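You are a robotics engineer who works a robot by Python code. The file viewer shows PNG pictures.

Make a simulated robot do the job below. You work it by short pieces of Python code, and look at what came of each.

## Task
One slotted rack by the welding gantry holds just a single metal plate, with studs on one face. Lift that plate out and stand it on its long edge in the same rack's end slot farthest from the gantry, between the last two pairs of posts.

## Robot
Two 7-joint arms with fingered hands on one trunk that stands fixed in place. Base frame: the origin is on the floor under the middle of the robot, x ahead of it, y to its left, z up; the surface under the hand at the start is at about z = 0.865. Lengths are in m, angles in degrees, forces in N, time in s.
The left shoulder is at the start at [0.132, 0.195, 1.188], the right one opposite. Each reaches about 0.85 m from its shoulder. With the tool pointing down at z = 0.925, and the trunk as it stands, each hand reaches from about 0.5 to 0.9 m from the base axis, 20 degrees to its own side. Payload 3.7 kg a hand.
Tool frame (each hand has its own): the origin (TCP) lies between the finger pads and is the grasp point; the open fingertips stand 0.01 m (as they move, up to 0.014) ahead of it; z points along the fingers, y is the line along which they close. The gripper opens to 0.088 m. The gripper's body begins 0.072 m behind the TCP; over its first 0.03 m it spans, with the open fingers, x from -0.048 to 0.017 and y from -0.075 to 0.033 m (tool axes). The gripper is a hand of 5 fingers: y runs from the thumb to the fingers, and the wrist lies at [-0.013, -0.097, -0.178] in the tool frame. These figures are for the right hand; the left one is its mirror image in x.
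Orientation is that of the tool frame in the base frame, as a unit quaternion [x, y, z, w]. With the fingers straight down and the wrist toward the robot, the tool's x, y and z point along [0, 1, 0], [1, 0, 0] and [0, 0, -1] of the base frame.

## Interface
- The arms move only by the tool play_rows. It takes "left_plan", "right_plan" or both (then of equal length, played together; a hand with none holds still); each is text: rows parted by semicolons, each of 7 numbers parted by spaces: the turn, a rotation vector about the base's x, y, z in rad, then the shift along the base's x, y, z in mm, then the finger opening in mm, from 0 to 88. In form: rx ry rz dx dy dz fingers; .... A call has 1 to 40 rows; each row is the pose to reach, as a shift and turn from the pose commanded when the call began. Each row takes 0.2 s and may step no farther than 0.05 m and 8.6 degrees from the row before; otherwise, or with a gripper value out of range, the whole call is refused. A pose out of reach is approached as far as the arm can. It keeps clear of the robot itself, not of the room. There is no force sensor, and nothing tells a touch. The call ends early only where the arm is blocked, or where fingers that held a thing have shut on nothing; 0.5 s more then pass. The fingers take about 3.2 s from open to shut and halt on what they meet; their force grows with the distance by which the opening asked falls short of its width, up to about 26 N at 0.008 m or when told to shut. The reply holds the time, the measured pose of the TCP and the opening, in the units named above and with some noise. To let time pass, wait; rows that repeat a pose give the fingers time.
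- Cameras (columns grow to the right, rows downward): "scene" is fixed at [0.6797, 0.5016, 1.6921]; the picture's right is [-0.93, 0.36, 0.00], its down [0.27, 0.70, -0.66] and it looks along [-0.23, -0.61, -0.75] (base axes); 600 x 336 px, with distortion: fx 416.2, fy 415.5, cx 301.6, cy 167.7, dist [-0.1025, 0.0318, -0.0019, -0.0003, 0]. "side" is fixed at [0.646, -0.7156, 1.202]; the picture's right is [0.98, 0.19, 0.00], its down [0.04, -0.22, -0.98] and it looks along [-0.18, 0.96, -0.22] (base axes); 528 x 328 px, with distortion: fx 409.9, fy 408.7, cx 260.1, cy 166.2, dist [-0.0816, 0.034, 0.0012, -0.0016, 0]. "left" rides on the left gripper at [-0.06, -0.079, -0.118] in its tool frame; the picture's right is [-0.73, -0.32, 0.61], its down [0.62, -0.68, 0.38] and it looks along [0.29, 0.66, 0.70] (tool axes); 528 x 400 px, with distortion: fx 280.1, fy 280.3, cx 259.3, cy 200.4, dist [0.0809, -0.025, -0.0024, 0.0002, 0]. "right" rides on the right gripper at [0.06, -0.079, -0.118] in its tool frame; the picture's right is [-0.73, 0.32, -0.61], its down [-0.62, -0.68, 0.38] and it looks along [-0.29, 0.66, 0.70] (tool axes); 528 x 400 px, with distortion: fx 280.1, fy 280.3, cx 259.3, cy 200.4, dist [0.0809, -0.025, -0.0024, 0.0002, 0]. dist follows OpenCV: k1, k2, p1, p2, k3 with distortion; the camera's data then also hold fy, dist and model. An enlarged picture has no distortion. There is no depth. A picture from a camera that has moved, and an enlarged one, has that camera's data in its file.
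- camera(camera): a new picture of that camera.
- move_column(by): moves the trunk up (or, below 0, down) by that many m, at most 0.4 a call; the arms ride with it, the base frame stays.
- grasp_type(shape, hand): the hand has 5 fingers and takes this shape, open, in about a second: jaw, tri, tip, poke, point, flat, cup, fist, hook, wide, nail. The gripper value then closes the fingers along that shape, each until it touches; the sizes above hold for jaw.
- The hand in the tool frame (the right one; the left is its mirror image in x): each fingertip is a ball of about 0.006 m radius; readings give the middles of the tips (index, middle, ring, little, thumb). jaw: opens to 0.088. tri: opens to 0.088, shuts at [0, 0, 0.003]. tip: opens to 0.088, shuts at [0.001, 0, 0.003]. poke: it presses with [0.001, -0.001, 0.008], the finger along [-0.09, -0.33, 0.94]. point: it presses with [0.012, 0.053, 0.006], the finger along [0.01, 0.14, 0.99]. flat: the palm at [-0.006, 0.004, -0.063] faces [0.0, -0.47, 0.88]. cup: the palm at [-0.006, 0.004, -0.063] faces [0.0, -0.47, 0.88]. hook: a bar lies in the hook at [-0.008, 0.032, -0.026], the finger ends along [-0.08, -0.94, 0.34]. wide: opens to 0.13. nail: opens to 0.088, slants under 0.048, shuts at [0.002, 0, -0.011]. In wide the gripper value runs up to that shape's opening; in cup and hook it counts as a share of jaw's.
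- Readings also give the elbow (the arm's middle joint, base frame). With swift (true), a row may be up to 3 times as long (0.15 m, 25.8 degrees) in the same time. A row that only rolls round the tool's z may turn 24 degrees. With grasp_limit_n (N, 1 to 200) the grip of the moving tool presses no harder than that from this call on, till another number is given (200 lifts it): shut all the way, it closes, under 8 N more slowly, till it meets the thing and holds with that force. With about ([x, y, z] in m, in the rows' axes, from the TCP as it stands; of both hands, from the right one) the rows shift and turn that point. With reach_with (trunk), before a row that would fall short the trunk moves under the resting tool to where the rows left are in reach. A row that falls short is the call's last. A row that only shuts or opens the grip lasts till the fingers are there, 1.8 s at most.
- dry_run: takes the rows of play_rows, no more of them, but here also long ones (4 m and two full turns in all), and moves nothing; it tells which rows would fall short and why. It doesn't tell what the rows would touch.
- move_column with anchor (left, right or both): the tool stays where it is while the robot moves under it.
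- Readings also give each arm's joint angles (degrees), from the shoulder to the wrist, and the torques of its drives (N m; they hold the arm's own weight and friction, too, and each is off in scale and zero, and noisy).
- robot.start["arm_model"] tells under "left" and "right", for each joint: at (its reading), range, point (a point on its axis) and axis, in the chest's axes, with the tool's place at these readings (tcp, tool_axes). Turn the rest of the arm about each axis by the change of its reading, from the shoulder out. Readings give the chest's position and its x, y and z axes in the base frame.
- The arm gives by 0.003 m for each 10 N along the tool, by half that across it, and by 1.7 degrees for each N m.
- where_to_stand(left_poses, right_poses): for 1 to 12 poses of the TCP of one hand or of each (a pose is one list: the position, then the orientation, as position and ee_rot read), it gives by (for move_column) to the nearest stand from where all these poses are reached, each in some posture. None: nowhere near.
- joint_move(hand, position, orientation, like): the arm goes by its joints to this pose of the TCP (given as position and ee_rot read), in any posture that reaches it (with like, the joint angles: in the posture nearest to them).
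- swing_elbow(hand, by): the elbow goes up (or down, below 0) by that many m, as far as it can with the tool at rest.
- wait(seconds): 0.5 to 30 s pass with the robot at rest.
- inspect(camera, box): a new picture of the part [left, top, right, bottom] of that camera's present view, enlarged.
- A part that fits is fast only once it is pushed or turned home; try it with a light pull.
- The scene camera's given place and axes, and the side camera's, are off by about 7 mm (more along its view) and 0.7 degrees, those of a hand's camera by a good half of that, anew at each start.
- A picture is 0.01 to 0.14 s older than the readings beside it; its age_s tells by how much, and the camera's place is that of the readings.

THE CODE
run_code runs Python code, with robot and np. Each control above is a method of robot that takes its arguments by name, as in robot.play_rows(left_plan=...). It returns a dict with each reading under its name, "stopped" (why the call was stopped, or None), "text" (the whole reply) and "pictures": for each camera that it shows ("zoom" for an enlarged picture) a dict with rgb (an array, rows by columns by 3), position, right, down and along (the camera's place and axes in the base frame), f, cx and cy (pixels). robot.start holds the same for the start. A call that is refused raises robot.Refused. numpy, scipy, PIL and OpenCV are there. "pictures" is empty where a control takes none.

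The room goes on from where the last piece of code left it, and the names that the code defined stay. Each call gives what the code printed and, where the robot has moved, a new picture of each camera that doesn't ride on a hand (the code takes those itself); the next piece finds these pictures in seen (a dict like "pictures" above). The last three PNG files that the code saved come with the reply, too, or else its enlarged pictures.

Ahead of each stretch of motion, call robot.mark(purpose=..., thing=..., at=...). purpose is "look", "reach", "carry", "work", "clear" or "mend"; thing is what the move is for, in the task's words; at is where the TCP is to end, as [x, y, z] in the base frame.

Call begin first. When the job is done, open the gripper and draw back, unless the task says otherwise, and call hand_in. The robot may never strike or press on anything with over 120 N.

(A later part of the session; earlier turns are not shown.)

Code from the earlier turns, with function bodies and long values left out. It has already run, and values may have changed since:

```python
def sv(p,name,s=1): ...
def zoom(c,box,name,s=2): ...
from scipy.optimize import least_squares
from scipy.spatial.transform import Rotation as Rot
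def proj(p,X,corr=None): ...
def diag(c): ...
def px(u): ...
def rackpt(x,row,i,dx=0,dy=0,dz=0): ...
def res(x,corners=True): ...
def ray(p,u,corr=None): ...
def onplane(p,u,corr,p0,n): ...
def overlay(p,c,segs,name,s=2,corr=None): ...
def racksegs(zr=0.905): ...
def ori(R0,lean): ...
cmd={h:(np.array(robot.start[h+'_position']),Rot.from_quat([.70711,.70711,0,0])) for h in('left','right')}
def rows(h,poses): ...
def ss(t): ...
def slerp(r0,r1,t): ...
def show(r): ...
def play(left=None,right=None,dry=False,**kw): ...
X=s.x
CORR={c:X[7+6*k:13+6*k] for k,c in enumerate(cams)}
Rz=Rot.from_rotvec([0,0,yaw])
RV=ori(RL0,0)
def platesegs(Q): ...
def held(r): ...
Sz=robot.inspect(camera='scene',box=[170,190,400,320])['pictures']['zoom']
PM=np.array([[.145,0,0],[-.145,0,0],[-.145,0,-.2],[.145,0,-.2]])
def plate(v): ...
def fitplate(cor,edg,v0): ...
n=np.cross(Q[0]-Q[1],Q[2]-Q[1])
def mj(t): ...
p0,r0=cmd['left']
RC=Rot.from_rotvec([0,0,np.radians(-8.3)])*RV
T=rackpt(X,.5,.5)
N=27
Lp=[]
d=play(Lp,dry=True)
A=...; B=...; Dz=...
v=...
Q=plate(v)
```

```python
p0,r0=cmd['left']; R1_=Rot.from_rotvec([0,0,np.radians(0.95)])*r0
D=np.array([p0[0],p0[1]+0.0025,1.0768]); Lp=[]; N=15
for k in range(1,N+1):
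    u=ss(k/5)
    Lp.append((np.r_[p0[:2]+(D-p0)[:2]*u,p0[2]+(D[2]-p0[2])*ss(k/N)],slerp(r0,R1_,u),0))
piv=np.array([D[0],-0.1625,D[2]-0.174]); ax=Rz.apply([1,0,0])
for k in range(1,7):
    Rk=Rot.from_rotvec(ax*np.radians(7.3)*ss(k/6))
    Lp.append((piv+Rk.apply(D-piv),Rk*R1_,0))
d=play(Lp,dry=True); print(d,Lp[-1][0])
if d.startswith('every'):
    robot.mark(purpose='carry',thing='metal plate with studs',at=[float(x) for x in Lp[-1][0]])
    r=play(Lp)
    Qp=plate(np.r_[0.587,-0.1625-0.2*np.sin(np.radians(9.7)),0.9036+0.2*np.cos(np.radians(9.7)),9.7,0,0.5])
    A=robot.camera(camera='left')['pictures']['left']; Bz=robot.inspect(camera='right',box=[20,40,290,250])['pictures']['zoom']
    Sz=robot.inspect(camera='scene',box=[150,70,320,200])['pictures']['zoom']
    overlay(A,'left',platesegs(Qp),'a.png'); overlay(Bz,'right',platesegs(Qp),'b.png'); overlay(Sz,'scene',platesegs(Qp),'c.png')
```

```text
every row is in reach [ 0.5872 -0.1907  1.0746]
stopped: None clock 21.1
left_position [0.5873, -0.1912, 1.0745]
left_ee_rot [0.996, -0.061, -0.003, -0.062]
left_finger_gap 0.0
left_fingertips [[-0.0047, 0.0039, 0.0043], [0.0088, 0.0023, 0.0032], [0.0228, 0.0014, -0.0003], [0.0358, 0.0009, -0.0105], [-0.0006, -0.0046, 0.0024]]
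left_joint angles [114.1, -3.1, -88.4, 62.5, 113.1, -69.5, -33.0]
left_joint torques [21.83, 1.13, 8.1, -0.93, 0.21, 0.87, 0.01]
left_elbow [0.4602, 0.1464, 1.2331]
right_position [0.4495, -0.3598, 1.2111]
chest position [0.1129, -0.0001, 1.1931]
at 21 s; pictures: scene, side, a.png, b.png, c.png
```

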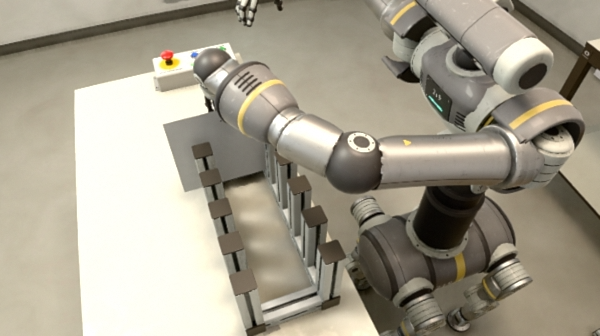

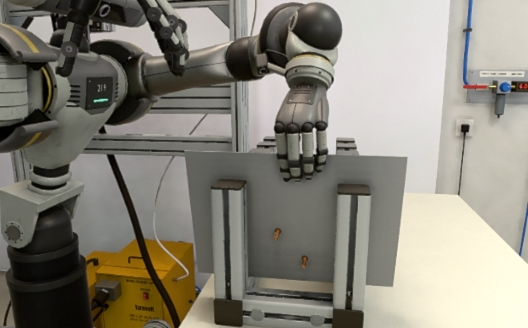

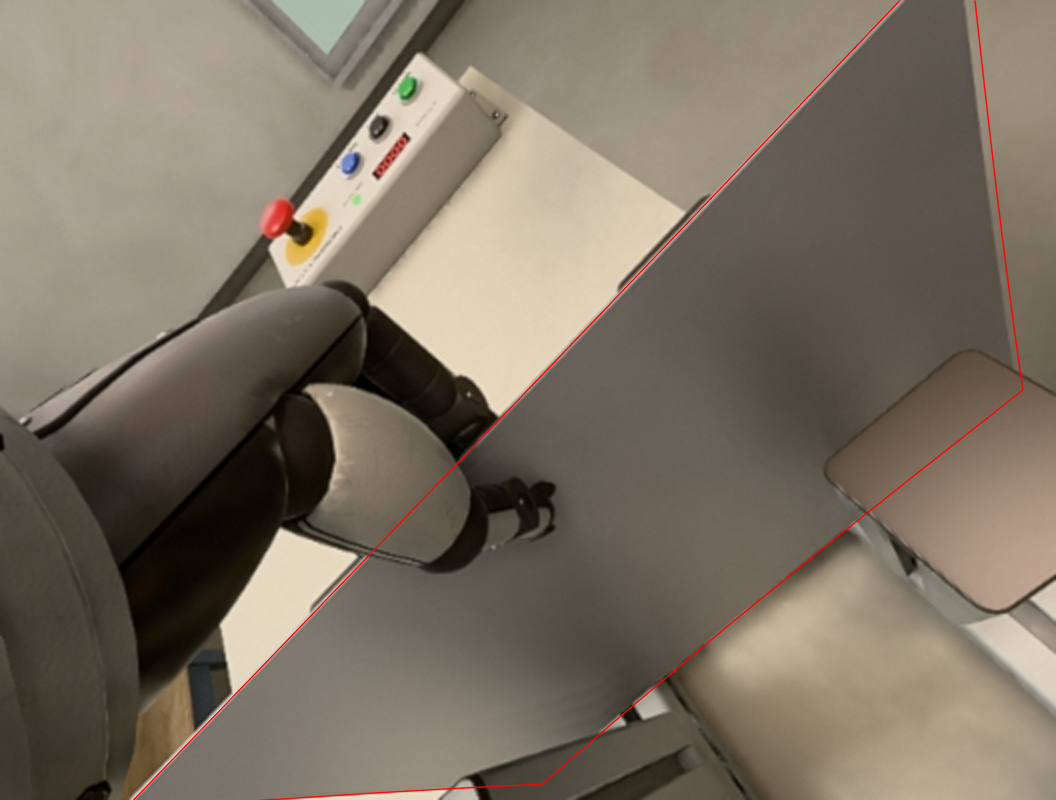

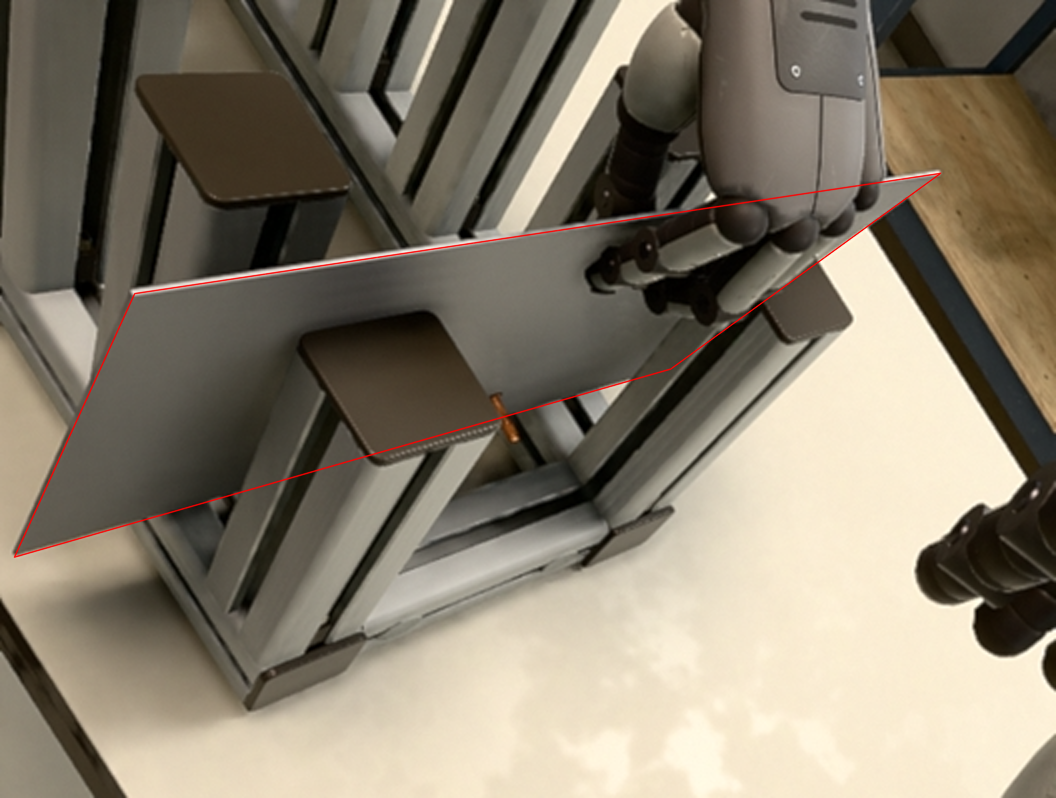

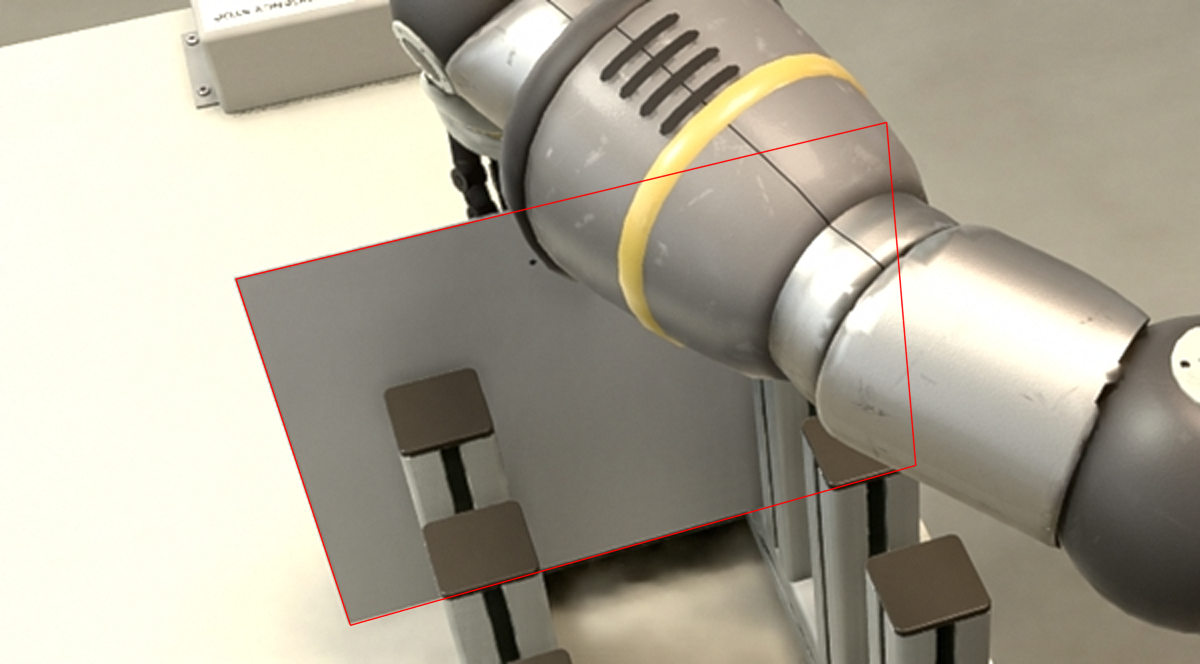

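```python
p0,r0=cmd['left']; up=-r0.apply([0,0,1])
E=np.array([0.575,-0.10,1.22]); c1=p0+up*0.09; c2=p0+up*0.14
Lp=[(p0,r0,36)]; N=11
for k in range(1,N+1):
    t=ss(k/N)
    Lp.append(((1-t)**3*p0+3*(1-t)**2*t*c1+3*(1-t)*t*t*c2+t**3*E,slerp(r0,RC,ss((k-4)/7)),36+52*k/N))
d=play(Lp,dry=True); print(d)
if d.startswith('every'):
    robot.mark(purpose='clear',thing='metal plate with studs',at=[float(x) for x in E])
    r=play(Lp)
    Bz=robot.inspect(camera='right',box=[20,40,290,250])['pictures']['zoom']
    Sz=robot.inspect(camera='scene',box=[140,70,380,336])['pictures']['zoom']
    Dz=robot.inspect(camera='side',box=[170,120,420,328])['pictures']['zoom']
    overlay(Dz,'side',platesegs(Qp),'a.png'); overlay(Bz,'right',platesegs(Qp),'b.png'); overlay(Sz,'scene',platesegs(Qp)+racksegs()[::2],'c.png')
```

```text
every row is in reach
stopped: None clock 25.5
left_position [0.5748, -0.1013, 1.2213]
left_ee_rot [0.998, -0.069, 0.0, 0.0]
left_finger_gap 0.0828
left_fingertips [[-0.005, 0.0492, 0.0019], [0.0097, 0.0507, 0.0027], [0.0228, 0.0506, 0.0011], [0.0363, 0.0462, -0.015], [0.0, -0.0504, 0.0007]]
left_joint angles [124.5, 12.8, -80.4, 72.8, 124.1, -76.8, -33.2]
left_joint torques [21.65, 1.46, 7.77, -1.74, 0.22, 0.41, 0.04]
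left_elbow [0.4463, 0.2406, 1.2951]
right_position [0.4496, -0.3601, 1.2109]
chest position [0.113, -0.0003, 1.1931]
at 26 s; pictures: scene, side, a.png, b.png, c.png
```

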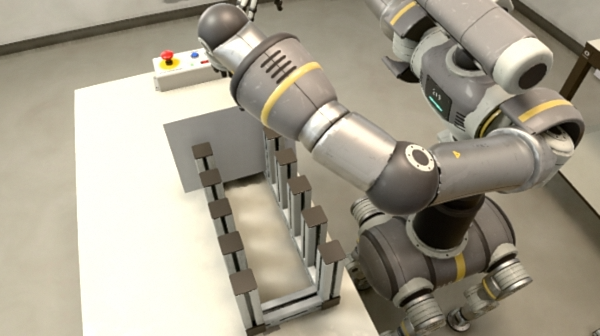

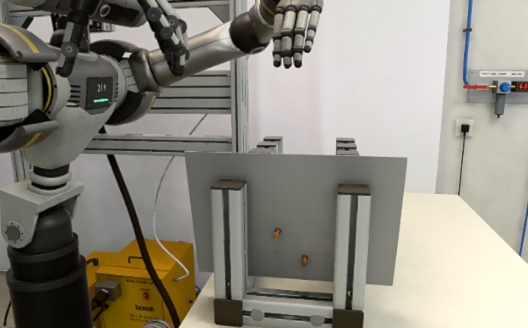

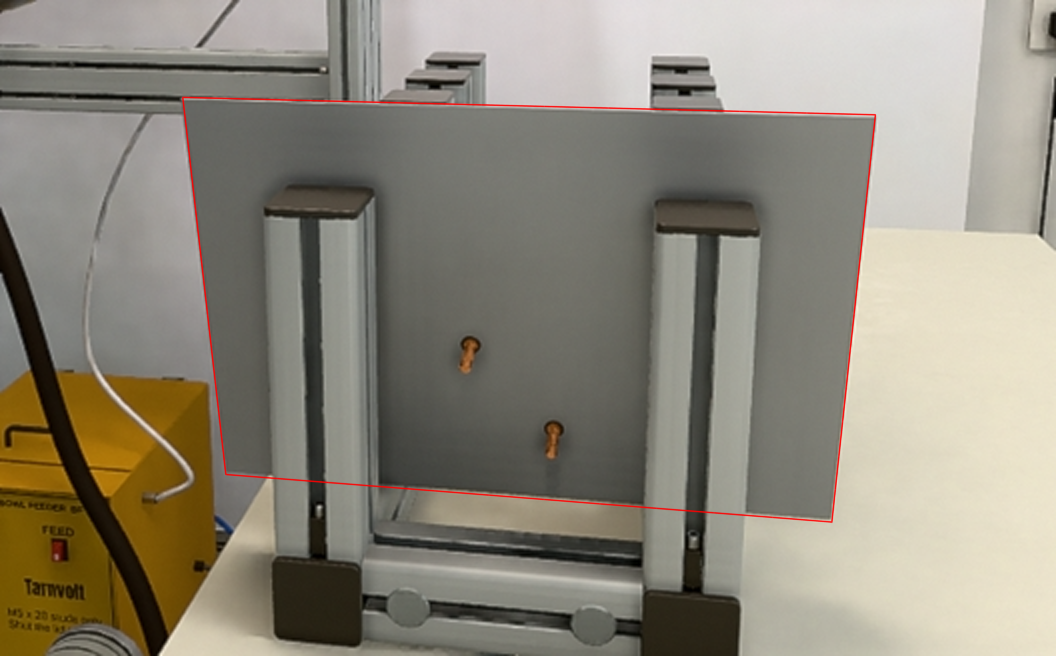

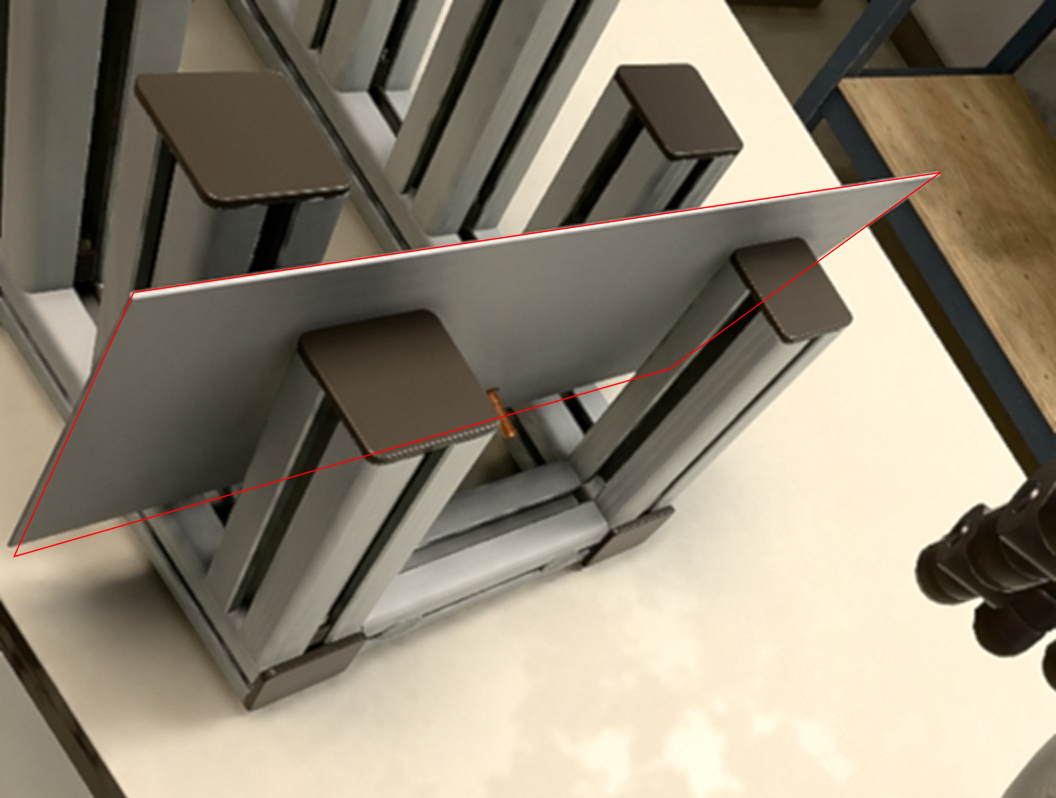

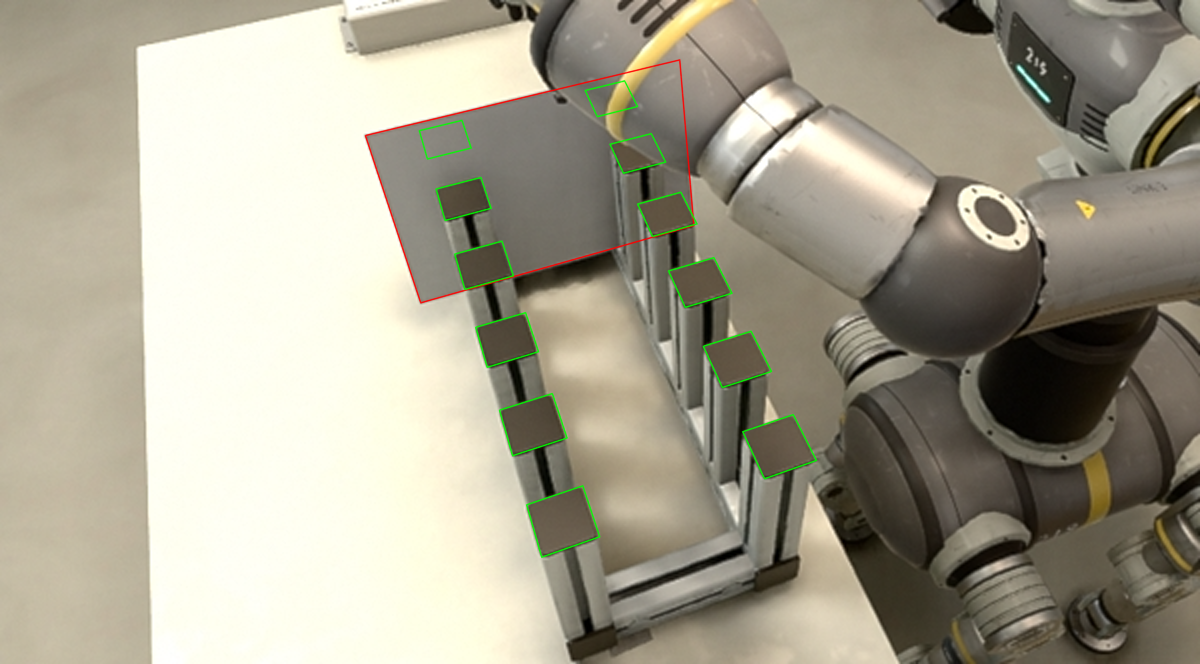

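Request:
hand_in()

```text
Handed in.
```

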